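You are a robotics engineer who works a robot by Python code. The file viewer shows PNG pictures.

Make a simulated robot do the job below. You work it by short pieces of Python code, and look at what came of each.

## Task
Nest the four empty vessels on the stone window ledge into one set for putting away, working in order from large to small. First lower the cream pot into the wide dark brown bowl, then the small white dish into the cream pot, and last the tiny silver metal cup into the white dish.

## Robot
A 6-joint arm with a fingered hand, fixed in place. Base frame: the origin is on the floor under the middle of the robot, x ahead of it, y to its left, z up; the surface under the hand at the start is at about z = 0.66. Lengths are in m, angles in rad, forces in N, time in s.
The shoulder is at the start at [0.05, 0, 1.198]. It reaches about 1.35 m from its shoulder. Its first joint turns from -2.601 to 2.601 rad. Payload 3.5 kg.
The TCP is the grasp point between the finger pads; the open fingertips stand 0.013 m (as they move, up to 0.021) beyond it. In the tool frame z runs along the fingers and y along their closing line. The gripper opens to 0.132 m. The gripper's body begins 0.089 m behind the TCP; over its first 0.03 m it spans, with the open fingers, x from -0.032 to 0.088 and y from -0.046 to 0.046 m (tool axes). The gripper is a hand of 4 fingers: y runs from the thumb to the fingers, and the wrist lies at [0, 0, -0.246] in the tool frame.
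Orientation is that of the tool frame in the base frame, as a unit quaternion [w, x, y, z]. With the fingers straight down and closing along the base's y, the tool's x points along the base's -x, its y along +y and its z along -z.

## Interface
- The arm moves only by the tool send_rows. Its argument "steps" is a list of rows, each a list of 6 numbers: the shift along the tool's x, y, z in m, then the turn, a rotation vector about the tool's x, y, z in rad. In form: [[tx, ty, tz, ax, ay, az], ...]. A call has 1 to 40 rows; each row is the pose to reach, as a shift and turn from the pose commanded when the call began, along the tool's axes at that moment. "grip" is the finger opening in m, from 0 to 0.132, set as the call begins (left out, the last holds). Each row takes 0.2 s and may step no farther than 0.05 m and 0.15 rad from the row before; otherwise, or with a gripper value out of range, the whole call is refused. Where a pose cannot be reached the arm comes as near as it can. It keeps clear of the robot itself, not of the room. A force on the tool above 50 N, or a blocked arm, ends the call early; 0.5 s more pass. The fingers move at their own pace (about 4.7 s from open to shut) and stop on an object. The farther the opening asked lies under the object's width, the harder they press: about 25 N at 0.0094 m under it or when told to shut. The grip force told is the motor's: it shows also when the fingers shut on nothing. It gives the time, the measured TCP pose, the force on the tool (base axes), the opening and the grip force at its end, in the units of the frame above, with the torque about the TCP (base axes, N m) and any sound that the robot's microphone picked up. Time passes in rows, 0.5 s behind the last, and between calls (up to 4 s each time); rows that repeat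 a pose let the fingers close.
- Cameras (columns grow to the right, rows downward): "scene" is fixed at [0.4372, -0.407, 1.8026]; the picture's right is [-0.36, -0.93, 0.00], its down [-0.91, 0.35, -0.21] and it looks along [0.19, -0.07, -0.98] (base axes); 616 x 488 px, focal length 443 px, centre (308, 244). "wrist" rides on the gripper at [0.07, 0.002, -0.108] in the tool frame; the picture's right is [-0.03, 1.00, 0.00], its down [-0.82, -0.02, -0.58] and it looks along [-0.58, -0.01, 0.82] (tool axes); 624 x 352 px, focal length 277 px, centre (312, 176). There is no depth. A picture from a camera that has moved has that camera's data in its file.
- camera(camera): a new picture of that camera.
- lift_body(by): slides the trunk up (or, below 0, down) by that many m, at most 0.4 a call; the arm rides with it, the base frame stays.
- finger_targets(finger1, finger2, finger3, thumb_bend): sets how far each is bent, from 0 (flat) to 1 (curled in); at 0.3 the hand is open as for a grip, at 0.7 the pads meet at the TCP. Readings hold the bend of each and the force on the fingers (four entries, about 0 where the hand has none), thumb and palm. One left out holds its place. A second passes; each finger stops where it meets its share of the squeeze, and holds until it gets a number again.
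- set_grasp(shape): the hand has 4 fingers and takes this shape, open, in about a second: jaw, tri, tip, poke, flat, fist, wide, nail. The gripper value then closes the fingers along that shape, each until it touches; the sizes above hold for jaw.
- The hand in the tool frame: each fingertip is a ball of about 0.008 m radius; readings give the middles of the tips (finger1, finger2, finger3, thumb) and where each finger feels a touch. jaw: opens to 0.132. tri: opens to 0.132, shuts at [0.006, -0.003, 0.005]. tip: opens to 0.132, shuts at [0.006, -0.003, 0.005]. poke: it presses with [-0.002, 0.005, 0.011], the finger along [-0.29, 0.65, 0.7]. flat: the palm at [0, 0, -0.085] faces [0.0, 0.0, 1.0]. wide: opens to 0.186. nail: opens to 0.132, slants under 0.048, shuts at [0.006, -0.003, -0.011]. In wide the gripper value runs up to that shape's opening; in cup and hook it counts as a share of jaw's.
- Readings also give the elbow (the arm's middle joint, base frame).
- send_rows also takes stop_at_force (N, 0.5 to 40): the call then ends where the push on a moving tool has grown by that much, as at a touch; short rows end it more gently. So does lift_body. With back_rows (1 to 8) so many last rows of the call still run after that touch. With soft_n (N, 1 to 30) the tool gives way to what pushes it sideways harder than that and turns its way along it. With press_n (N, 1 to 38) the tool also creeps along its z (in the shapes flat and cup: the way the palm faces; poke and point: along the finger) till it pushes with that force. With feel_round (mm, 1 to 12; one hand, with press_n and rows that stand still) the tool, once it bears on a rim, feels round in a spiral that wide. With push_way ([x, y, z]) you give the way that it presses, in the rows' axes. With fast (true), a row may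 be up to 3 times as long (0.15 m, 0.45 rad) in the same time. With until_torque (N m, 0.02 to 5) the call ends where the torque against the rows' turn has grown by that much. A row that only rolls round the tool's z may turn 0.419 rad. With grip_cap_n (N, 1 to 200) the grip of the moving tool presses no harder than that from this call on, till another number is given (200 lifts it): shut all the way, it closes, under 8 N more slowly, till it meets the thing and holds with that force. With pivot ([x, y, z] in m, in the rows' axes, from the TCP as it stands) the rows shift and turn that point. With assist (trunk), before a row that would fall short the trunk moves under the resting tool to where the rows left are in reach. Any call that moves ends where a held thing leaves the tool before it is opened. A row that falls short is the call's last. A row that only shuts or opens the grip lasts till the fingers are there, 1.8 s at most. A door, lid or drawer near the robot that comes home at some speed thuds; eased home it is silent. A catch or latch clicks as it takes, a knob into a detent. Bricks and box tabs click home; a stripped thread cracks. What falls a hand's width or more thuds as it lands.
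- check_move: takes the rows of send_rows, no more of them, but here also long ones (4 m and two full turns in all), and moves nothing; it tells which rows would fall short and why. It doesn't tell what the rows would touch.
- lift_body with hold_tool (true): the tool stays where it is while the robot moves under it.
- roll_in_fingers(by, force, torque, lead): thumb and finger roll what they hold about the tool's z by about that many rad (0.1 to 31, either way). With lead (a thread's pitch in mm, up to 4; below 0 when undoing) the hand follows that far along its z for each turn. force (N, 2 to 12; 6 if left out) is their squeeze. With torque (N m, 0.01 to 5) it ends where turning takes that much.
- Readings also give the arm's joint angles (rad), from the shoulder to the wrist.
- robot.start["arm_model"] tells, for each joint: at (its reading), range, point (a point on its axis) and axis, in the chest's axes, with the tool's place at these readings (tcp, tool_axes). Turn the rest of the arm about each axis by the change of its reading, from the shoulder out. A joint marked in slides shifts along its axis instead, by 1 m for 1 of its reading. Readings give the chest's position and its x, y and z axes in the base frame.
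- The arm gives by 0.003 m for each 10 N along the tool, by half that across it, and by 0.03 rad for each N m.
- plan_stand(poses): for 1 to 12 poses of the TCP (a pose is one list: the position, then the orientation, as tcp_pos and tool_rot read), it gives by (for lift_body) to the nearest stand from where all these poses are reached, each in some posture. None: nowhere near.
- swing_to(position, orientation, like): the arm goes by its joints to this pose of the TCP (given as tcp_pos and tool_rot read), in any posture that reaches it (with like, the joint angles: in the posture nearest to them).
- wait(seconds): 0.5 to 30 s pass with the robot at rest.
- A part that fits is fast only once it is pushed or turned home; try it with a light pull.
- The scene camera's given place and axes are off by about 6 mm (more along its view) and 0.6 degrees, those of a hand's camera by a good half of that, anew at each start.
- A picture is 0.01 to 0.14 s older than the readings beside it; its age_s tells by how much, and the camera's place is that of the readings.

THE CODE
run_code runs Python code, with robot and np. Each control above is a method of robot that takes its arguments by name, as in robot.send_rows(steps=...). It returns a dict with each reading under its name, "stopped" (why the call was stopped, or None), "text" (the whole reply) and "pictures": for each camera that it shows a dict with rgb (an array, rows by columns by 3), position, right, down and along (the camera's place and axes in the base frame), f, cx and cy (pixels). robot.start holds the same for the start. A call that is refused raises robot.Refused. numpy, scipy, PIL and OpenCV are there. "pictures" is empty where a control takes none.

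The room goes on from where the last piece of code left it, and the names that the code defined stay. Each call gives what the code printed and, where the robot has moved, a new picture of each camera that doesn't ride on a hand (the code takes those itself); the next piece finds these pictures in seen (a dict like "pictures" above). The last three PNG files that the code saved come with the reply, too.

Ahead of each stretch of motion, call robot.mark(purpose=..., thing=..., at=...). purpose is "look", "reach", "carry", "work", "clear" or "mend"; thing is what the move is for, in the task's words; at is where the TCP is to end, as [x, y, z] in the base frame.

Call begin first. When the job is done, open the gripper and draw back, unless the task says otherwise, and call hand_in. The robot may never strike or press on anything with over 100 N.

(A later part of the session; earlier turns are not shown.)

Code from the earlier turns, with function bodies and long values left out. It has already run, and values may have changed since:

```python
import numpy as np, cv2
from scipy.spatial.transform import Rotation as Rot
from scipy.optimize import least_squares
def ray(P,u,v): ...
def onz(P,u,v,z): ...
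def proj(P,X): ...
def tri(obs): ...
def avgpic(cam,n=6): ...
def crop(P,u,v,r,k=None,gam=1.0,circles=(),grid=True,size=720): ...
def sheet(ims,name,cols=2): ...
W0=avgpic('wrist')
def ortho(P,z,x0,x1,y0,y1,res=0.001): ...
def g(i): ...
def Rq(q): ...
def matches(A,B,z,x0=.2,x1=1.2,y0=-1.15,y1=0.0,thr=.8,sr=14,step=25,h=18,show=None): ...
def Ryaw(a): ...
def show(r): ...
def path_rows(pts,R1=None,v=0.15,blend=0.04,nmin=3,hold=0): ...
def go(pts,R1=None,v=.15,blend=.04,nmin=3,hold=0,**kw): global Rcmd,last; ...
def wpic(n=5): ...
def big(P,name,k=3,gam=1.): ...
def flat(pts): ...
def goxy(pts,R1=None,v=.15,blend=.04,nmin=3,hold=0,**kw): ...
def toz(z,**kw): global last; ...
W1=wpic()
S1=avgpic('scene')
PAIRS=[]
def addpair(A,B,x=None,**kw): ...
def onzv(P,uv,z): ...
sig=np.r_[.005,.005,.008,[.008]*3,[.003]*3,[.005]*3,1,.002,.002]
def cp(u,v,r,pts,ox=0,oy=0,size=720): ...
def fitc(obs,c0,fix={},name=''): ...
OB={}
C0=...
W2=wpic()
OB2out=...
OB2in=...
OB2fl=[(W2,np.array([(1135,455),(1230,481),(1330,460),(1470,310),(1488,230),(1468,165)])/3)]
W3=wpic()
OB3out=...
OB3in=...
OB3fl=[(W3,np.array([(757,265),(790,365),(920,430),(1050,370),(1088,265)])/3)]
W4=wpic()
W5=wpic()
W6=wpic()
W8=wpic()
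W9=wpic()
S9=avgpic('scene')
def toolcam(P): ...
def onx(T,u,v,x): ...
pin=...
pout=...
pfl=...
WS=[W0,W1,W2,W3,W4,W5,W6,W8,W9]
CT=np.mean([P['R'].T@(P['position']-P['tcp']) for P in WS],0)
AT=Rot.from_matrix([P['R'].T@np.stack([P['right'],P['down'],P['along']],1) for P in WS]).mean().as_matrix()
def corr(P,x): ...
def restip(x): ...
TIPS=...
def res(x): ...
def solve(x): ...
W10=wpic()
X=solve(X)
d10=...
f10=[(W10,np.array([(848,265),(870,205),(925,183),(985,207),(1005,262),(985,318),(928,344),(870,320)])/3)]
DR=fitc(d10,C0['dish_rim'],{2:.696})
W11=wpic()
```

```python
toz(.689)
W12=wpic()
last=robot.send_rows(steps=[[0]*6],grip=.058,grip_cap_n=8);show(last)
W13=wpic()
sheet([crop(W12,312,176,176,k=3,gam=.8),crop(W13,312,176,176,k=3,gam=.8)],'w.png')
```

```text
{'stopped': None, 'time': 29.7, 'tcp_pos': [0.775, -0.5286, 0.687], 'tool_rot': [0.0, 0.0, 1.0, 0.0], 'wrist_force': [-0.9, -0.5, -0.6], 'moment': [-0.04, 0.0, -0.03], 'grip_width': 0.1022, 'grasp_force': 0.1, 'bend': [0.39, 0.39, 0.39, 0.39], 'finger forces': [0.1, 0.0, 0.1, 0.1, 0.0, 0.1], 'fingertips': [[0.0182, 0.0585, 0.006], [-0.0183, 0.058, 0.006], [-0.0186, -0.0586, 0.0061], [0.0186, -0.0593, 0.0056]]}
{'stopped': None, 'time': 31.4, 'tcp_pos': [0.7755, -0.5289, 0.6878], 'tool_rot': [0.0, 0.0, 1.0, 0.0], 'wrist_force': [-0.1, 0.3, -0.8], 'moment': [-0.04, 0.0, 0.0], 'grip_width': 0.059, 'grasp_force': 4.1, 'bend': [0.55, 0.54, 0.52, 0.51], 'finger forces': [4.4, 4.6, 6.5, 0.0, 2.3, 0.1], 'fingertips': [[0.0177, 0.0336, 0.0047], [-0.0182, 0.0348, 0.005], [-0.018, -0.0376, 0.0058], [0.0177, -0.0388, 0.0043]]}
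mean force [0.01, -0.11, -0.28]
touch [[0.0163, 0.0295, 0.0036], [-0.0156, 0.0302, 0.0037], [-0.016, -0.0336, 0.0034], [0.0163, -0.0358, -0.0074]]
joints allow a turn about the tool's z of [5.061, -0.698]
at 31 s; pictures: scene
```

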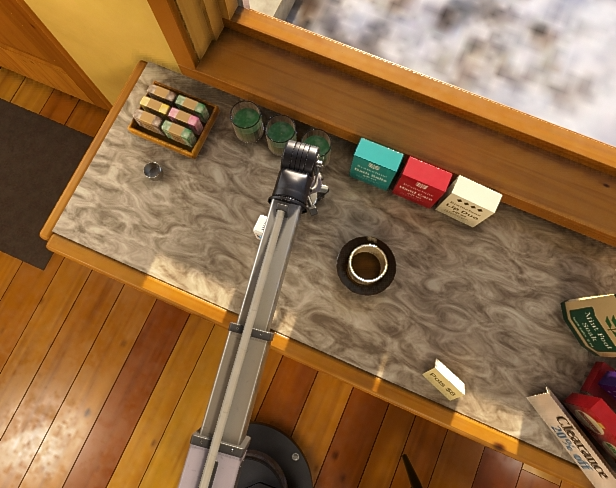

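```python
crop(W12,312,176,176,k=3,gam=.8).save('a.png');crop(W13,312,176,176,k=3,gam=.8).save('b.png')
```

```text
at 31 s; pictures: a.png, b.png
```

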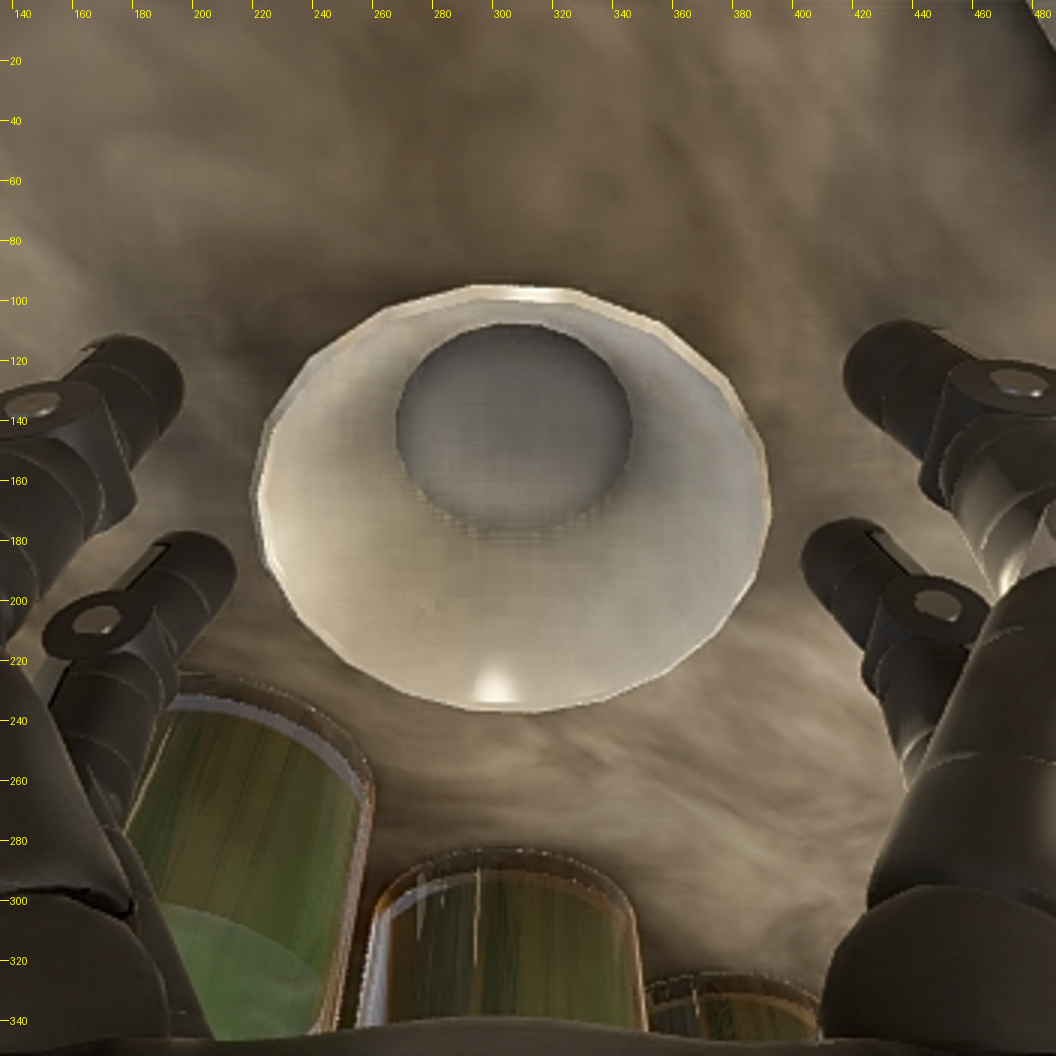

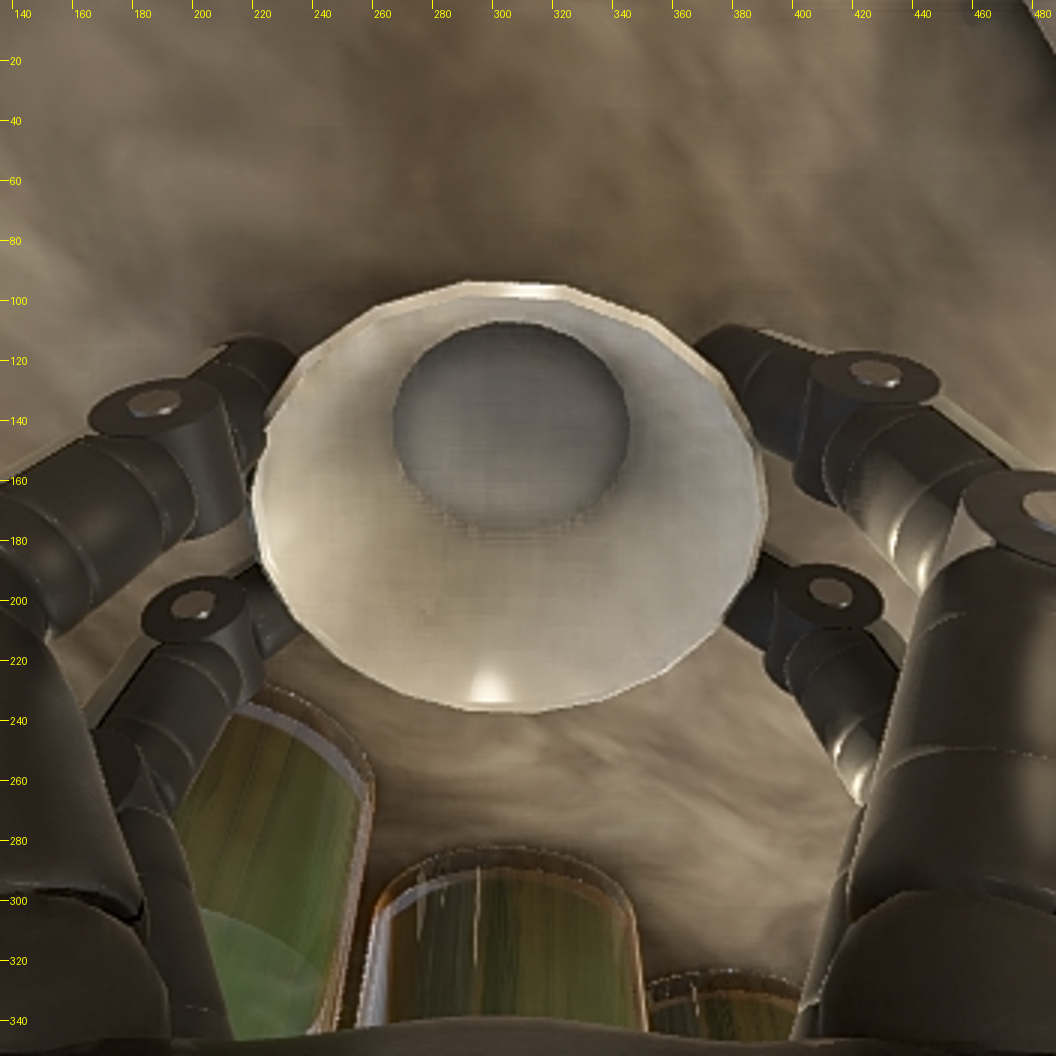

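```python
def c3(pts): return np.array([[136+a/3,b/3] for a,b in pts])
dpts=c3([(250,490),(263,425),(300,358),(373,307),(467,280),(566,285),(655,317),(725,375),(760,440),(769,510),(755,575),(718,630),(665,673),(603,700),(535,714),(468,712),(402,695),(343,662),(293,615),(260,555)])
D13=fitc([(W13,dpts)],[.775,-.53,.694,.04],{2:.694});off=D13[:2]-corr(W13,X)['tcp'][:2]
Pm=fitc(pout,[.54,-.61,.752,.0456]);poff=Pm[:2]-corr(W9,X)['tcp'][:2]
tgt=np.array([.5424,-.6075])+poff-off;print(off,poff,tgt)
robot.mark(purpose='carry',thing='small white dish',at=[float(tgt[0]),float(tgt[1]),.766])
toz(.798)
assert last['stopped'] is None and last['grasp_force']>2
goxy([tgt],v=.12)
W14=wpic();crop(W14,312,176,176,k=4,gam=.9).save('w.png')
```

```text
[ 0.7772 -0.5297  0.694   0.0405] rms mm 0.33
 [ 0.5409 -0.6098  0.7519  0.0458] rms mm 0.3
[ 0.0029751  -0.00091645] [-0.00094475 -0.00182511] [ 0.53848016 -0.60840866]
{'stopped': None, 'time': 33.2, 'tcp_pos': [0.7746, -0.528, 0.799], 'tool_rot': [0.0, 0.0, 1.0, 0.0], 'wrist_force': [-0.2, -0.4, -0.9], 'moment': [0.0, 0.02, 0.0], 'grip_width': 0.0595, 'grasp_force': 4.6, 'bend': [0.55, 0.54, 0.52, 0.5], 'finger forces': [3.2, 3.9, 5.5, 0.0, 1.2, 0.1], 'fingertips': [[0.0177, 0.0336, 0.0047], [-0.0182, 0.0348, 0.005], [-0.018, -0.0376, 0.0058], [0.0181, -0.0396, 0.0048]]}
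touch [[0.0161, 0.0293, 0.0018], [-0.0162, 0.0299, 0.0027], [-0.0164, -0.0329, 0.0032], [0.0159, -0.0375, -0.0081]]
every row is in reach
fingertips at the last pose, as now bent (base frame): [[0.52, -0.575, 0.794], [0.556, -0.574, 0.794], [0.556, -0.647, 0.794], [0.52, -0.649, 0.794]]
{'stopped': None, 'time': 35.9, 'tcp_pos': [0.538, -0.6091, 0.7986], 'tool_rot': [0.0, 0.0, 1.0, 0.0], 'wrist_force': [-0.3, 0.0, -0.9], 'moment': [-0.02, -0.03, 0.03], 'grip_width': 0.0594, 'grasp_force': 5.1, 'bend': [0.54, 0.54, 0.52, 0.5], 'finger forces': [2.7, 3.6, 4.8, 0.1, 1.1, 0.0], 'fingertips': [[0.0177, 0.0336, 0.0047], [-0.0182, 0.0348, 0.005], [-0.018, -0.0376, 0.0058], [0.0181, -0.0396, 0.0048]]}
touch [[0.0153, 0.0296, 0.0031], [-0.0158, 0.0302, 0.0029], [-0.0162, -0.0329, 0.0025], [0.0166, -0.037, -0.0064]]
joints allow a turn about the tool's z of [5.411, -0.524]
at 36 s; pictures: scene, w.png
```

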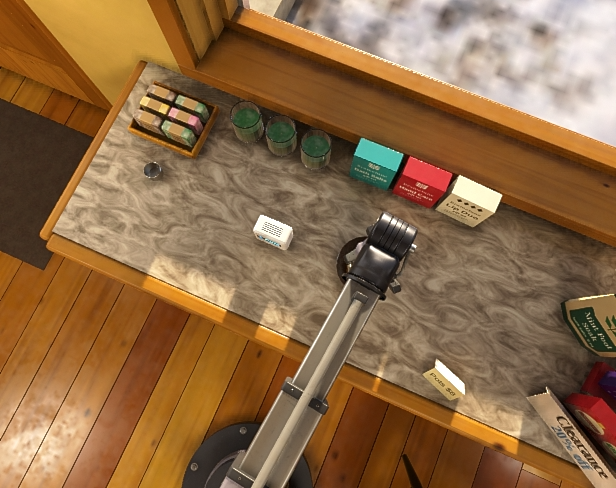

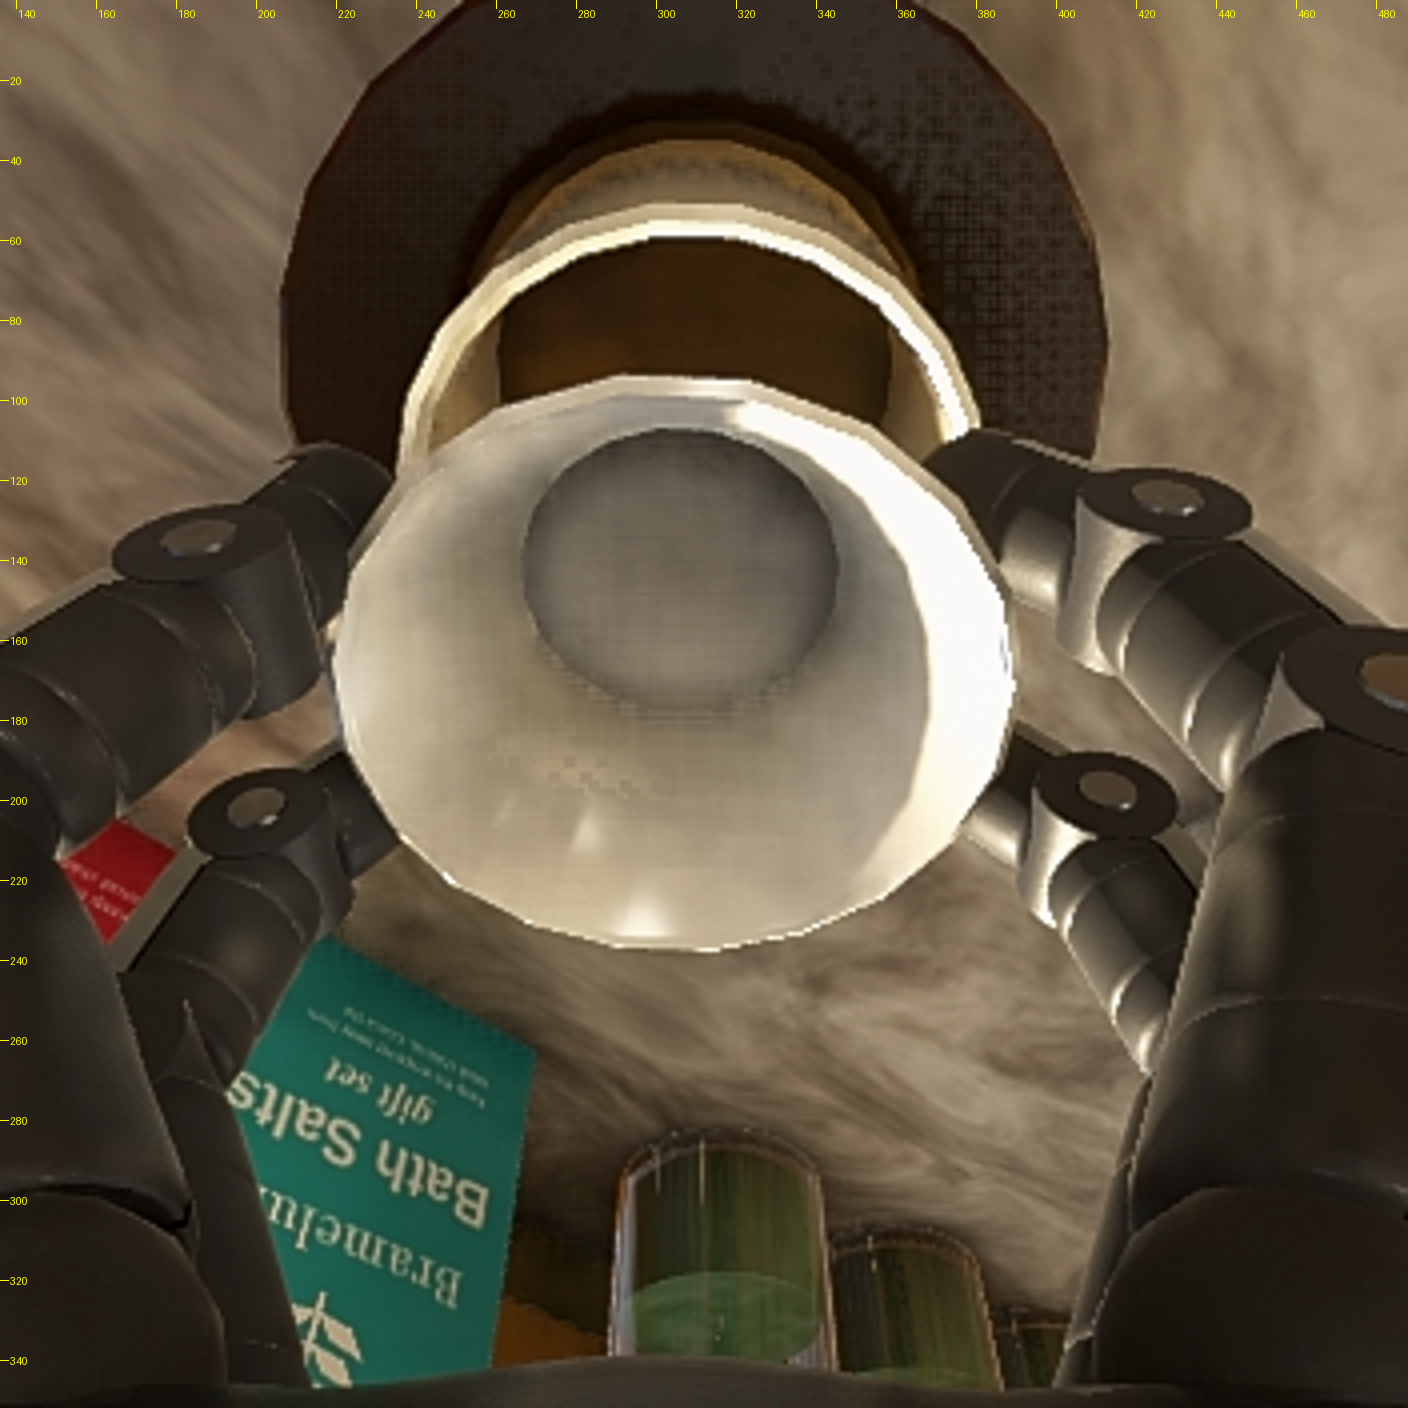

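```python
def c4(pts): return np.array([[136+a/4,b/4] for a,b in pts])
po=c4([(397,465),(405,400),(437,330),(492,270),(565,227),(650,203),(737,205),(822,230),(895,275),(948,337),(980,410)])
pi_=c4([(427,440),(462,345),(513,293),(578,256),(655,238),(735,240),(812,263),(876,305),(922,360),(948,425)])
a=fitc([(W14,po)],[.54,-.61,.752,.0458],{3:.0458},'pot out');fitc([(W14,po)],[.54,-.61,.752,.0458],{2:.7515},'pot out');fitc([(W14,pi_)],[.54,-.61,.752,.0413],{2:.7505},'pot in')
b=fitc([(W14,dpts+[-.6,0])],[.54,-.61,.805,.0405],{3:.0405},'dish');print(corr(W14,X)['tcp'],a[:2]-b[:2])
assert np.linalg.norm(a[:2]-b[:2])<.004
toz(.7675,stop_at_force=2)
W15=wpic();crop(W15,312,176,176,k=4,gam=.9).save('w.png')
```

```text
pot out [ 0.5407 -0.6092  0.7532  0.0458] rms mm 0.13
pot out [ 0.5415 -0.6093  0.7515  0.0463] rms mm 0.13
pot in [ 0.5417 -0.6098  0.7505  0.042 ] rms mm 0.18
dish [ 0.5406 -0.6106  0.8058  0.0405] rms mm 0.33
[ 0.5376     -0.60936769  0.79977238] [0.0000453  0.00132769]
{'stopped': None, 'time': 38.3, 'tcp_pos': [0.5379, -0.6094, 0.7686], 'tool_rot': [0.0, 0.0, 1.0, 0.0], 'wrist_force': [-0.3, -0.1, -0.3], 'moment': [0.02, 0.0, 0.0], 'grip_width': 0.0594, 'grasp_force': 4.1, 'bend': [0.54, 0.54, 0.52, 0.5], 'finger forces': [2.9, 3.2, 4.8, 0.0, 1.0, 0.1], 'fingertips': [[0.0177, 0.0336, 0.0047], [-0.0182, 0.0348, 0.005], [-0.018, -0.0376, 0.0058], [0.0181, -0.0396, 0.0048]]}
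touch [[0.0141, 0.0289, 0.0035], [-0.0161, 0.0304, 0.0028], [-0.0155, -0.0334, 0.0034], [0.0158, -0.0373, -0.0072]]
at 38 s; pictures: scene, w.png
```

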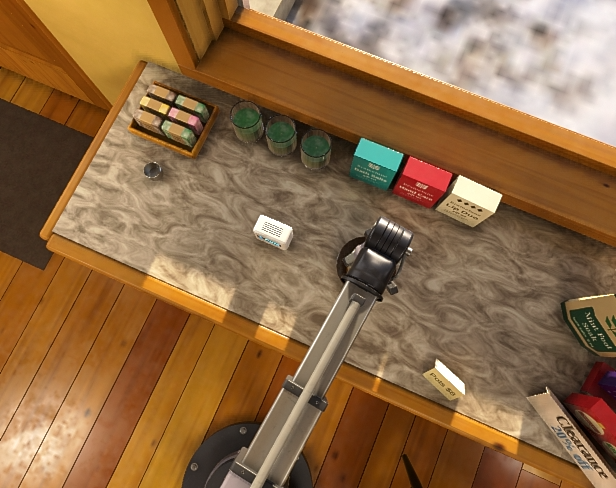

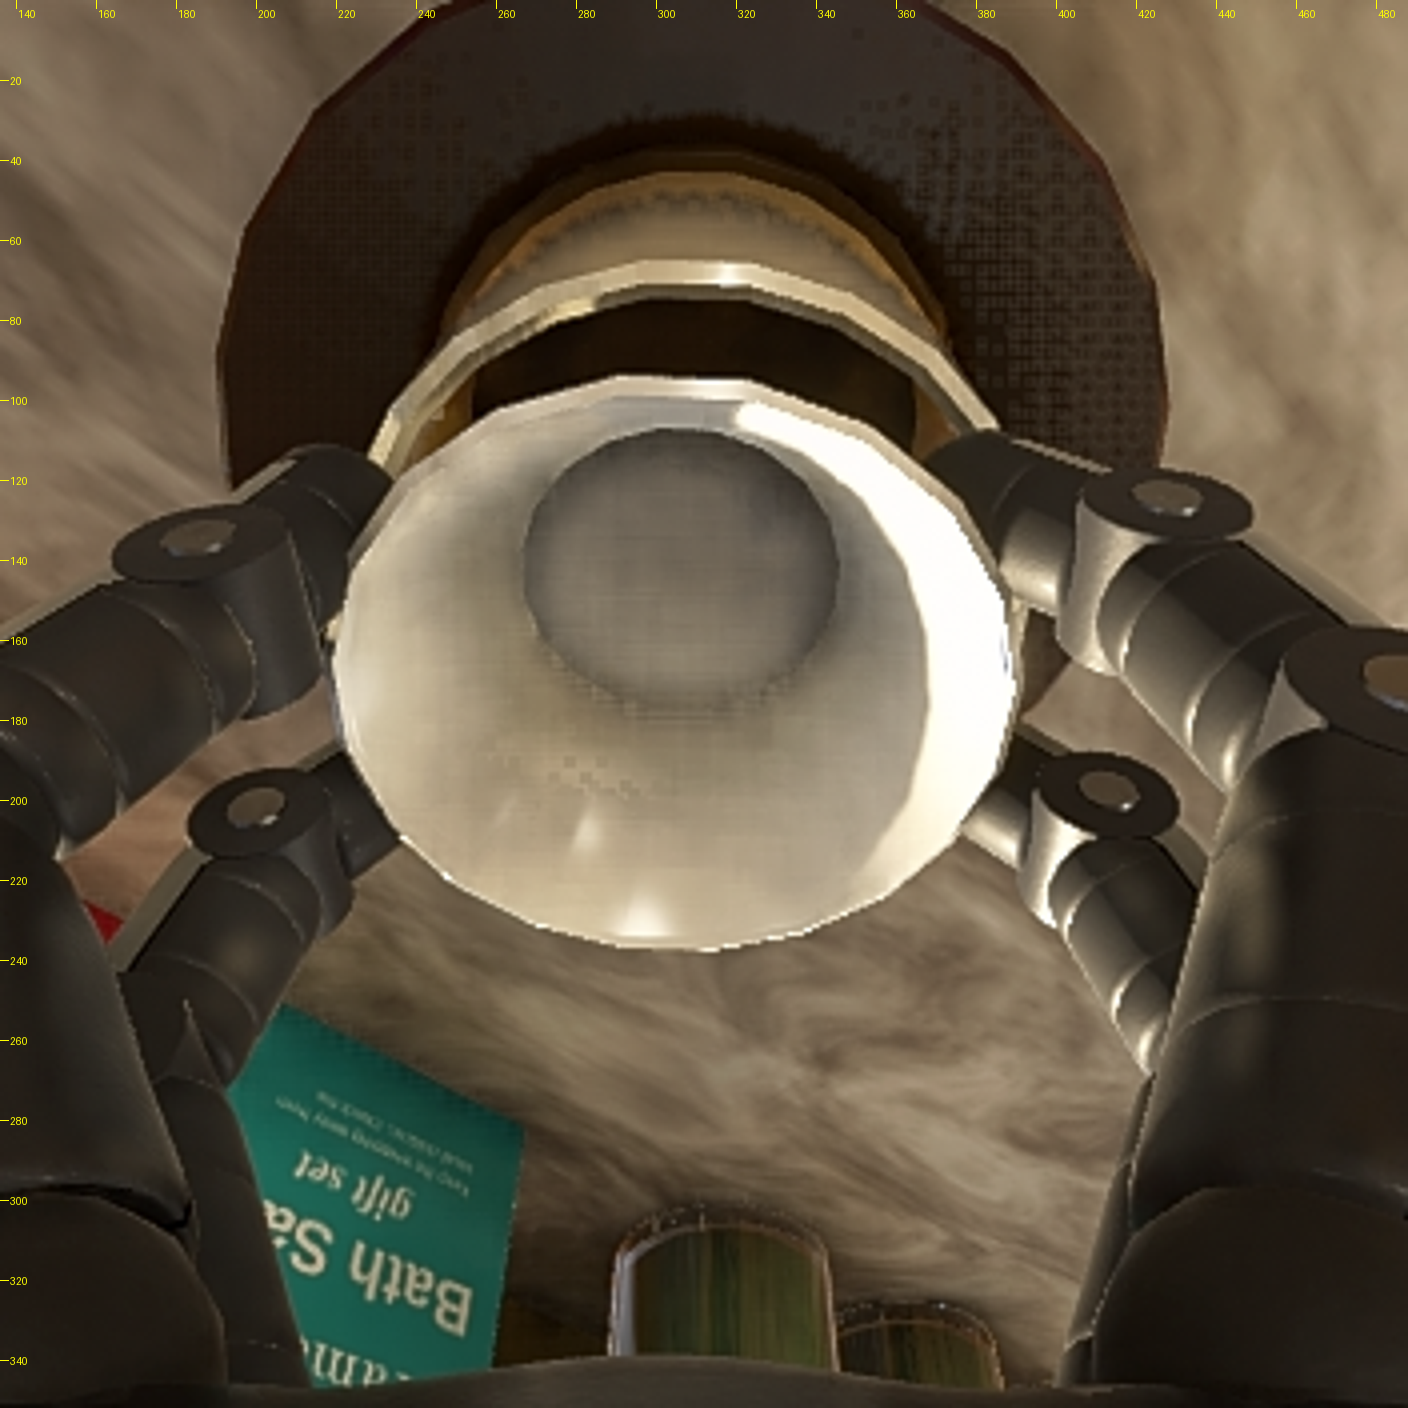

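```python
last=robot.lift_body(by=-.003,stop_at_force=2);show(last)
last=robot.send_rows(steps=[[0]*6],grip=.067);show(last)
W16=wpic();crop(W16,312,176,176,k=4,gam=.9).save('w.png')
```

```text
{'stopped': 'the force on the tool changed by as much as was asked; the commanded pose is now the measured one', 'time': 39.5, 'tcp_pos': [0.5375, -0.6091, 0.7651], 'tool_rot': [0.0, 0.0, 1.0, 0.0], 'wrist_force': [0.2, 0.1, 0.5], 'moment': [-0.02, 0.0, 0.01], 'grip_width': 0.0595, 'grasp_force': 4.9, 'bend': [0.54, 0.54, 0.52, 0.5], 'finger forces': [3.6, 3.2, 6.1, 0.0, 1.1, 0.0], 'fingertips': [[0.0177, 0.0336, 0.0047], [-0.0182, 0.0348, 0.005], [-0.018, -0.0376, 0.0058], [0.0181, -0.0396, 0.0048]]}
touch [[0.0167, 0.0296, 0.0047], [-0.016, 0.0297, 0.0025], [-0.0152, -0.0334, 0.0061], [0.0166, -0.0373, -0.0064]]
{'stopped': None, 'time': 40.7, 'tcp_pos': [0.5375, -0.6091, 0.765], 'tool_rot': [0.0, 0.0, 1.0, 0.0], 'wrist_force': [0.6, 0.2, 0.3], 'moment': [0.03, 0.02, -0.01], 'grip_width': 0.0657, 'grasp_force': 0.1, 'bend': [0.52, 0.51, 0.5, 0.49], 'finger forces': [0.7, 0.5, 0.9, 0.1, 0.1, 0.0], 'fingertips': [[0.0179, 0.0373, 0.0048], [-0.0185, 0.0382, 0.0056], [-0.018, -0.0415, 0.0047], [0.0181, -0.0422, 0.0053]]}
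mean force [0.48, -0.28, 2.05]
touch [[0.014, 0.0343, 0.0097], [-0.0158, 0.0393, 0.012], [-0.0149, -0.0413, 0.0109], None]
joints allow a turn about the tool's z of [5.411, -0.524]
at 41 s; pictures: scene, w.png
```

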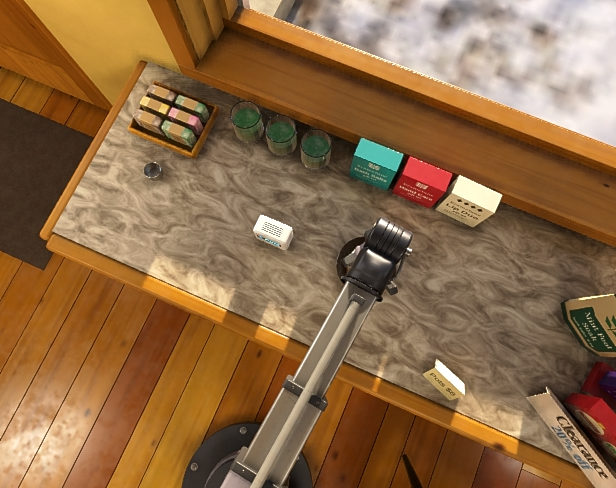

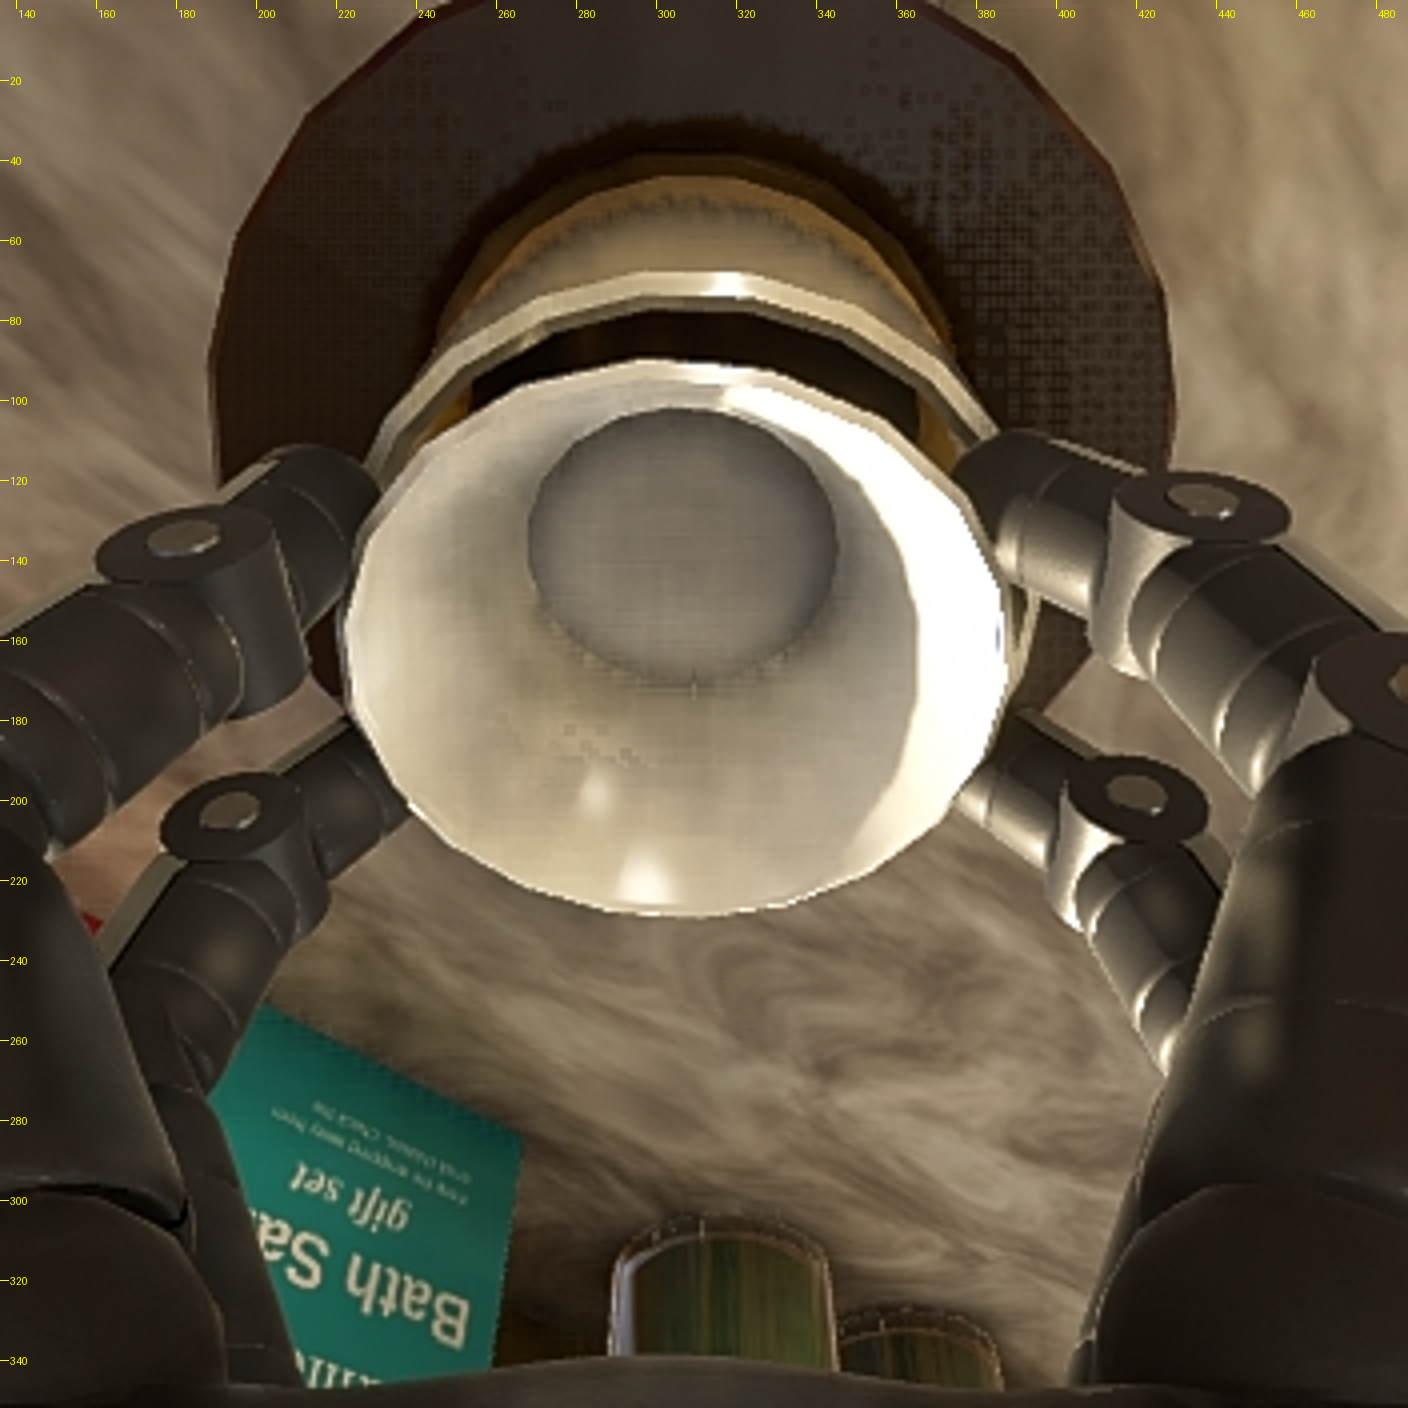

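```python
last=robot.send_rows(steps=[[0]*6],grip=.0715);show(last)
W17=wpic(2)
last=robot.send_rows(steps=[[0]*6],grip=.080);show(last);print(last['text'])
W18=wpic();crop(W17,312,176,176,k=3,gam=.9).save('a.png');crop(W18,312,176,176,k=4,gam=.9).save('w.png')
```

```text
{'stopped': None, 'time': 41.7, 'tcp_pos': [0.5375, -0.6091, 0.765], 'tool_rot': [0.0, 0.0, 1.0, 0.0], 'wrist_force': [0.4, -0.2, 0.0], 'moment': [0.0, 0.01, 0.03], 'grip_width': 0.0712, 'grasp_force': 0.2, 'bend': [0.49, 0.49, 0.48, 0.48], 'finger forces': [0.0, 0.1, 0.0, 0.0, 0.0, 0.0], 'fingertips': [[0.0185, 0.0425, 0.0052], [-0.0176, 0.0424, 0.0048], [-0.0189, -0.0439, 0.0051], [0.0175, -0.0437, 0.0054]]}
mean force [0.16, 0.02, 0.23]
joints allow a turn about the tool's z of [5.411, -0.524]
{'stopped': None, 'time': 42.3, 'tcp_pos': [0.5375, -0.6091, 0.765], 'tool_rot': [0.0, 0.0, 1.0, 0.0], 'wrist_force': [0.0, -0.5, -0.2], 'moment': [0.01, 0.03, -0.02], 'grip_width': 0.0778, 'grasp_force': 0.1, 'bend': [0.46, 0.46, 0.46, 0.47], 'finger forces': [0.0, 0.0, 0.0, 0.0, 0.0, 0.1], 'fingertips': [[0.0179, 0.0468, 0.0051], [-0.0179, 0.0474, 0.0054], [-0.0178, -0.0481, 0.0046], [0.0189, -0.0483, 0.0055]]}
mean force [0.11, 0.17, -0.1]
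joints allow a turn about the tool's z of [5.411, -0.524]
time: 42.3
tcp_pos: [0.5375, -0.6091, 0.765]
tool_rot: [0.0, 0.0, 1.0, 0.0]
wrist_force: [0.0, -0.5, -0.2]
mean force: [0.11, 0.17, -0.1]
moment: [0.01, 0.03, -0.02]
grip_width: 0.0778
grasp_force: 0.1
shape: jaw
bend: [0.46, 0.46, 0.46, 0.47]
finger forces: [0.0, 0.0, 0.0, 0.0, 0.0, 0.1]
fingertips: [[0.0179, 0.0468, 0.0051], [-0.0179, 0.0474, 0.0054], [-0.0178, -0.0481, 0.0046], [0.0189, -0.0483, 0.0055]]
joint angles: [0.895, 0.0, 0.124, 0.176, 0.0, -1.571, -2.466]
elbow: [0.4749, -0.5306, 1.0115]
joints allow a turn about the tool's z of: [5.411, -0.524]
trunk travel left (down, up): [-0.676, 0.294]
chest position: [-0.0006, -0.0005, 1.0107]
chest axes: [[1.0, 0.0, 0.0], [0.0, 1.0, 0.0], [0.0, 0.0, 1.0]]
at 42 s; pictures: scene, a.png, w.png
```

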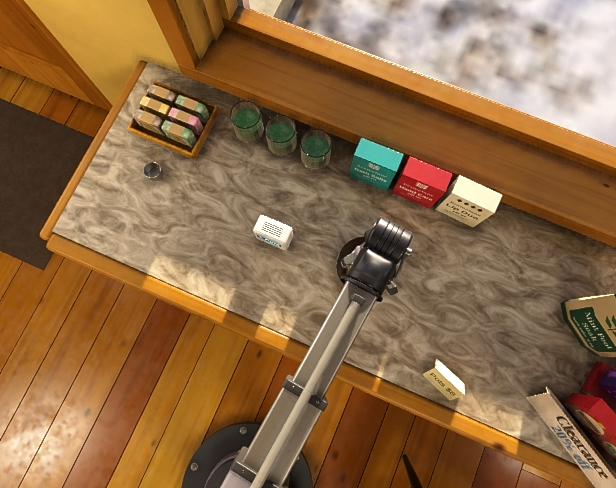

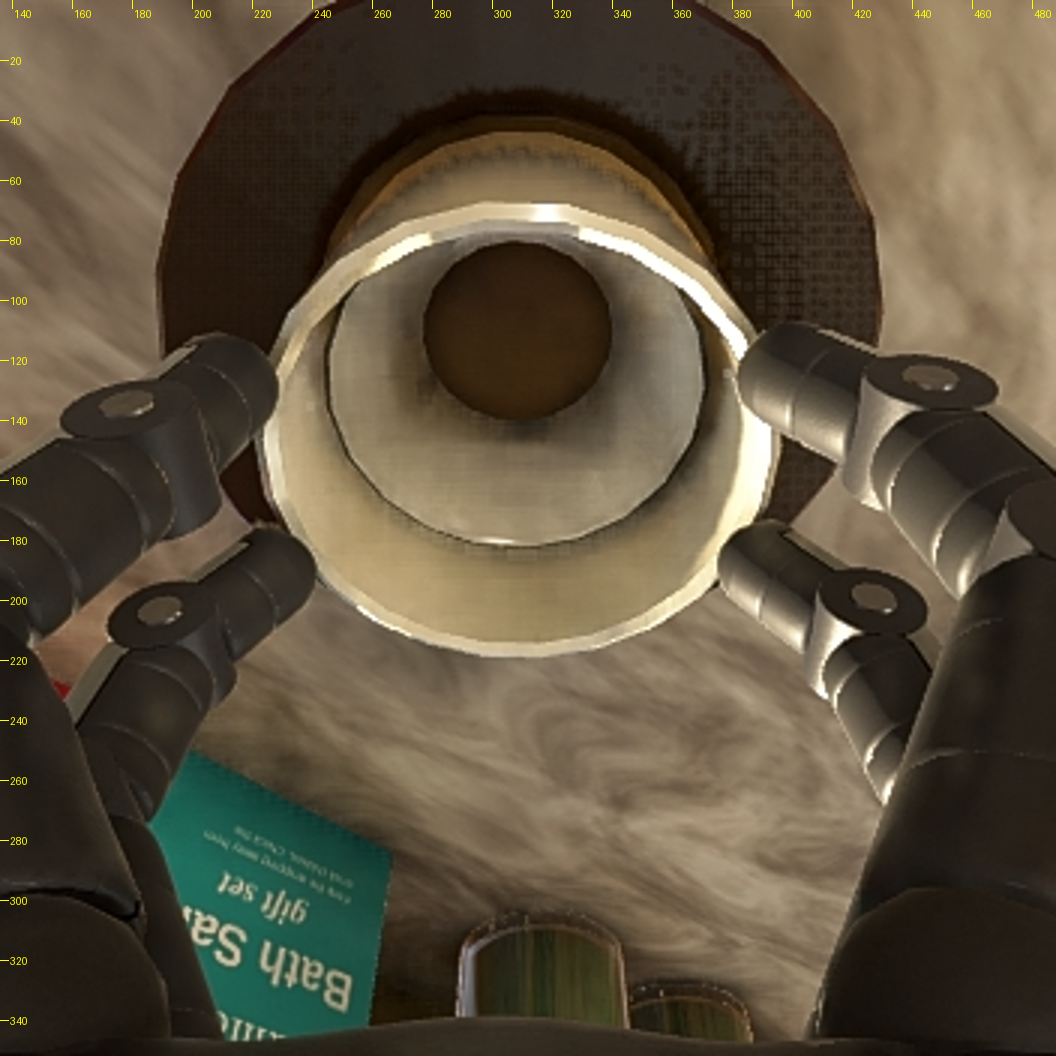

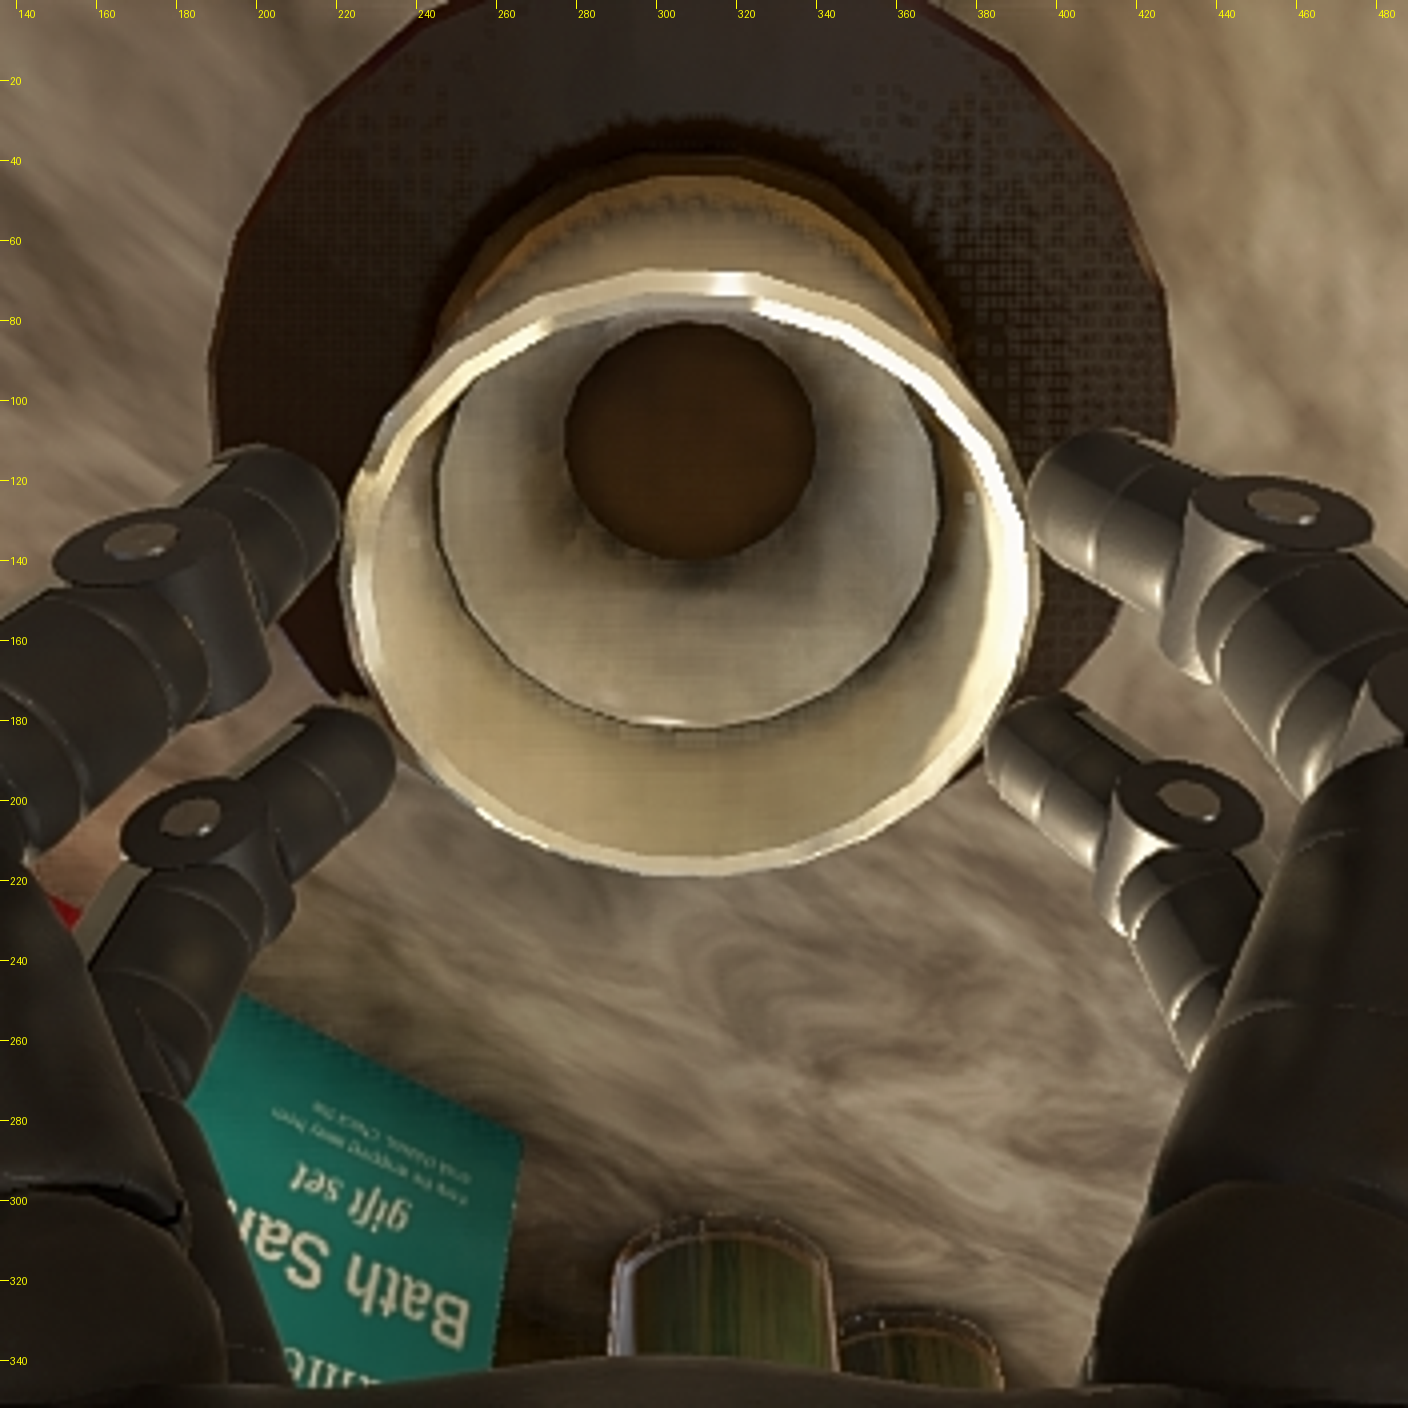

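```python
dr=c4([(480,378),(448,420),(438,480),(442,540),(470,605),(515,665),(580,705),(650,725),(720,728),(790,708),(850,665),(898,610),(928,545),(937,490),(930,440),(905,395)])
df=c4([(564,440),(600,355),(690,321),(780,355),(816,440),(780,525),(690,561),(600,525)])
po=c4([(338,560),(347,490),(380,415),(445,345),(535,295),(645,271),(757,272),(857,302),(945,358),(1005,425),(1035,505),(1041,590),(1020,675),(965,770),(870,840),(770,870),(680,878),(570,862),(480,820),(400,740),(355,650)])
DR2=fitc([(W18,dr)],[.54,-.61,.72,.0405],{3:.0403},'dish rim');fitc([(W18,df)],[.54,-.61,.69,.02],{2:.690},'brown disc');PO2=fitc([(W18,po)],[.54,-.61,.75,.0458],{3:.0458},'pot rim');print(corr(W18,X)['tcp'])
T=toolcam(W9)
T=dict(corr(W9,X));T['position']=CT+X[6:9];T['right'],T['down'],T['along']=(AT@Rot.from_rotvec(X[9:12]).as_matrix()).T
for n,d in(('.0336',(1167,496)),('.0373',(1203,502)),('.0468',(1283,507))): print(n,onx(T,*c4([d])[0],.028).round(4))
for n,d in(('-.0396',(198,537)),('-.0422',(184,538)),('-.0483',(141,541))): print(n,onx(T,*c4([d])[0],.028).round(4))
OB['cup_rim']+=[(W10,np.array([(1738,820),(1770,785),(1815,766),(1855,766),(1870,785),(1840,818),(1790,837),(1755,836)])/3)]
OB['cup_base']+=[(W10,np.array([(1691,762),(1715,730),(1750,714),(1785,711)])/3)]
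fitc(OB['cup_rim'],C0['cup_rim'],name='cup rim');fitc(OB['cup_base'],C0['cup_base'],name='cup base')
Sc=corr(S1,X)
for p in((583,472),(385,392),(657,320),(465,243)): print('tray',onz(Sc,p[0]/3,p[1]/3,.68).round(3))
```

```text
dish rim [ 0.5461 -0.6101  0.7117  0.0403] rms mm 0.53
brown disc [ 0.5412 -0.6095  0.69    0.0223] rms mm 0.1
pot rim [ 0.5409 -0.6088  0.7512  0.0458] rms mm 0.37
[ 0.53785    -0.60901769  0.76462238]
.0336 [ 0.028   0.046  -0.0157]
.0373 [ 0.028   0.0488 -0.0171]
.0468 [ 0.028   0.0555 -0.0185]
-.0396 [ 0.028  -0.0438 -0.0198]
-.0422 [ 0.028  -0.045  -0.0199]
-.0483 [ 0.028  -0.0488 -0.0203]
cup rim [ 0.9886 -0.1877  0.6908  0.0229] rms mm 0.99
cup base [ 0.9891 -0.1864  0.6604  0.0209] rms mm 0.4
tray [ 0.986 -0.302  0.68 ]
tray [ 1.125 -0.16   0.68 ]
tray [ 1.102 -0.413  0.68 ]
tray [ 1.242 -0.273  0.68 ]
at 42 s; pictures: none, as the robot has not moved
```

```python
robot.mark(purpose='clear',thing='small white dish',at=[.5375,-.609,.785])
toz(.785)
W19=wpic()
robot.mark(purpose='reach',thing='tiny silver metal cup',at=[.988,-.185,.691])
goxy([[.988,-.185]],v=.16,grip=.062)
W20=wpic();S20=avgpic('scene');big(W20,'w.png',gam=.8);sheet([crop(S20,367,266,36,gam=.7),crop(W19,308,120,120,gam=.8)],'a.png')
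```

```text
{'stopped': None, 'time': 43.1, 'tcp_pos': [0.5384, -0.6097, 0.7867], 'tool_rot': [0.0, 0.0, 1.0, 0.0], 'wrist_force': [-1.0, -1.0, 0.3], 'moment': [-0.01, -0.02, 0.0], 'grip_width': 0.0779, 'grasp_force': 0.1, 'bend': [0.46, 0.46, 0.46, 0.47], 'finger forces': [0.0, 0.1, 0.0, 0.0, 0.1, 0.0], 'fingertips': [[0.0182, 0.0483, 0.0046], [-0.0179, 0.0474, 0.0054], [-0.0178, -0.0481, 0.0046], [0.0189, -0.0483, 0.0055]]}
every row is in reach
fingertips at the last pose, as now bent (base frame): [[0.969, -0.136, 0.78], [1.005, -0.137, 0.78], [1.005, -0.232, 0.78], [0.968, -0.232, 0.78]]
{'stopped': None, 'time': 45.5, 'tcp_pos': [0.7145, -0.4452, 0.7852], 'tool_rot': [0.0, 0.0, 1.0, 0.0], 'wrist_force': [0.6, -0.2, 0.4], 'moment': [-0.01, -0.01, 0.0], 'grip_width': 0.0618, 'grasp_force': 0.0, 'bend': [0.52, 0.51, 0.51, 0.51], 'finger forces': [0.1, 0.0, 0.0, 0.0, 0.0, 0.0], 'fingertips': [[0.0185, 0.0375, 0.0056], [-0.0176, 0.0391, 0.0046], [-0.0176, -0.0388, 0.005], [0.0181, -0.0391, 0.0054]]}
out of reach, approached as far as the arm can row 9 (row 9: the arm can't take that pose from this posture; short by 0.023 m and 0.0 rad)
joints allow a turn about the tool's z of [5.061, -0.698]
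at 46 s; pictures: scene, w.png, a.png
```

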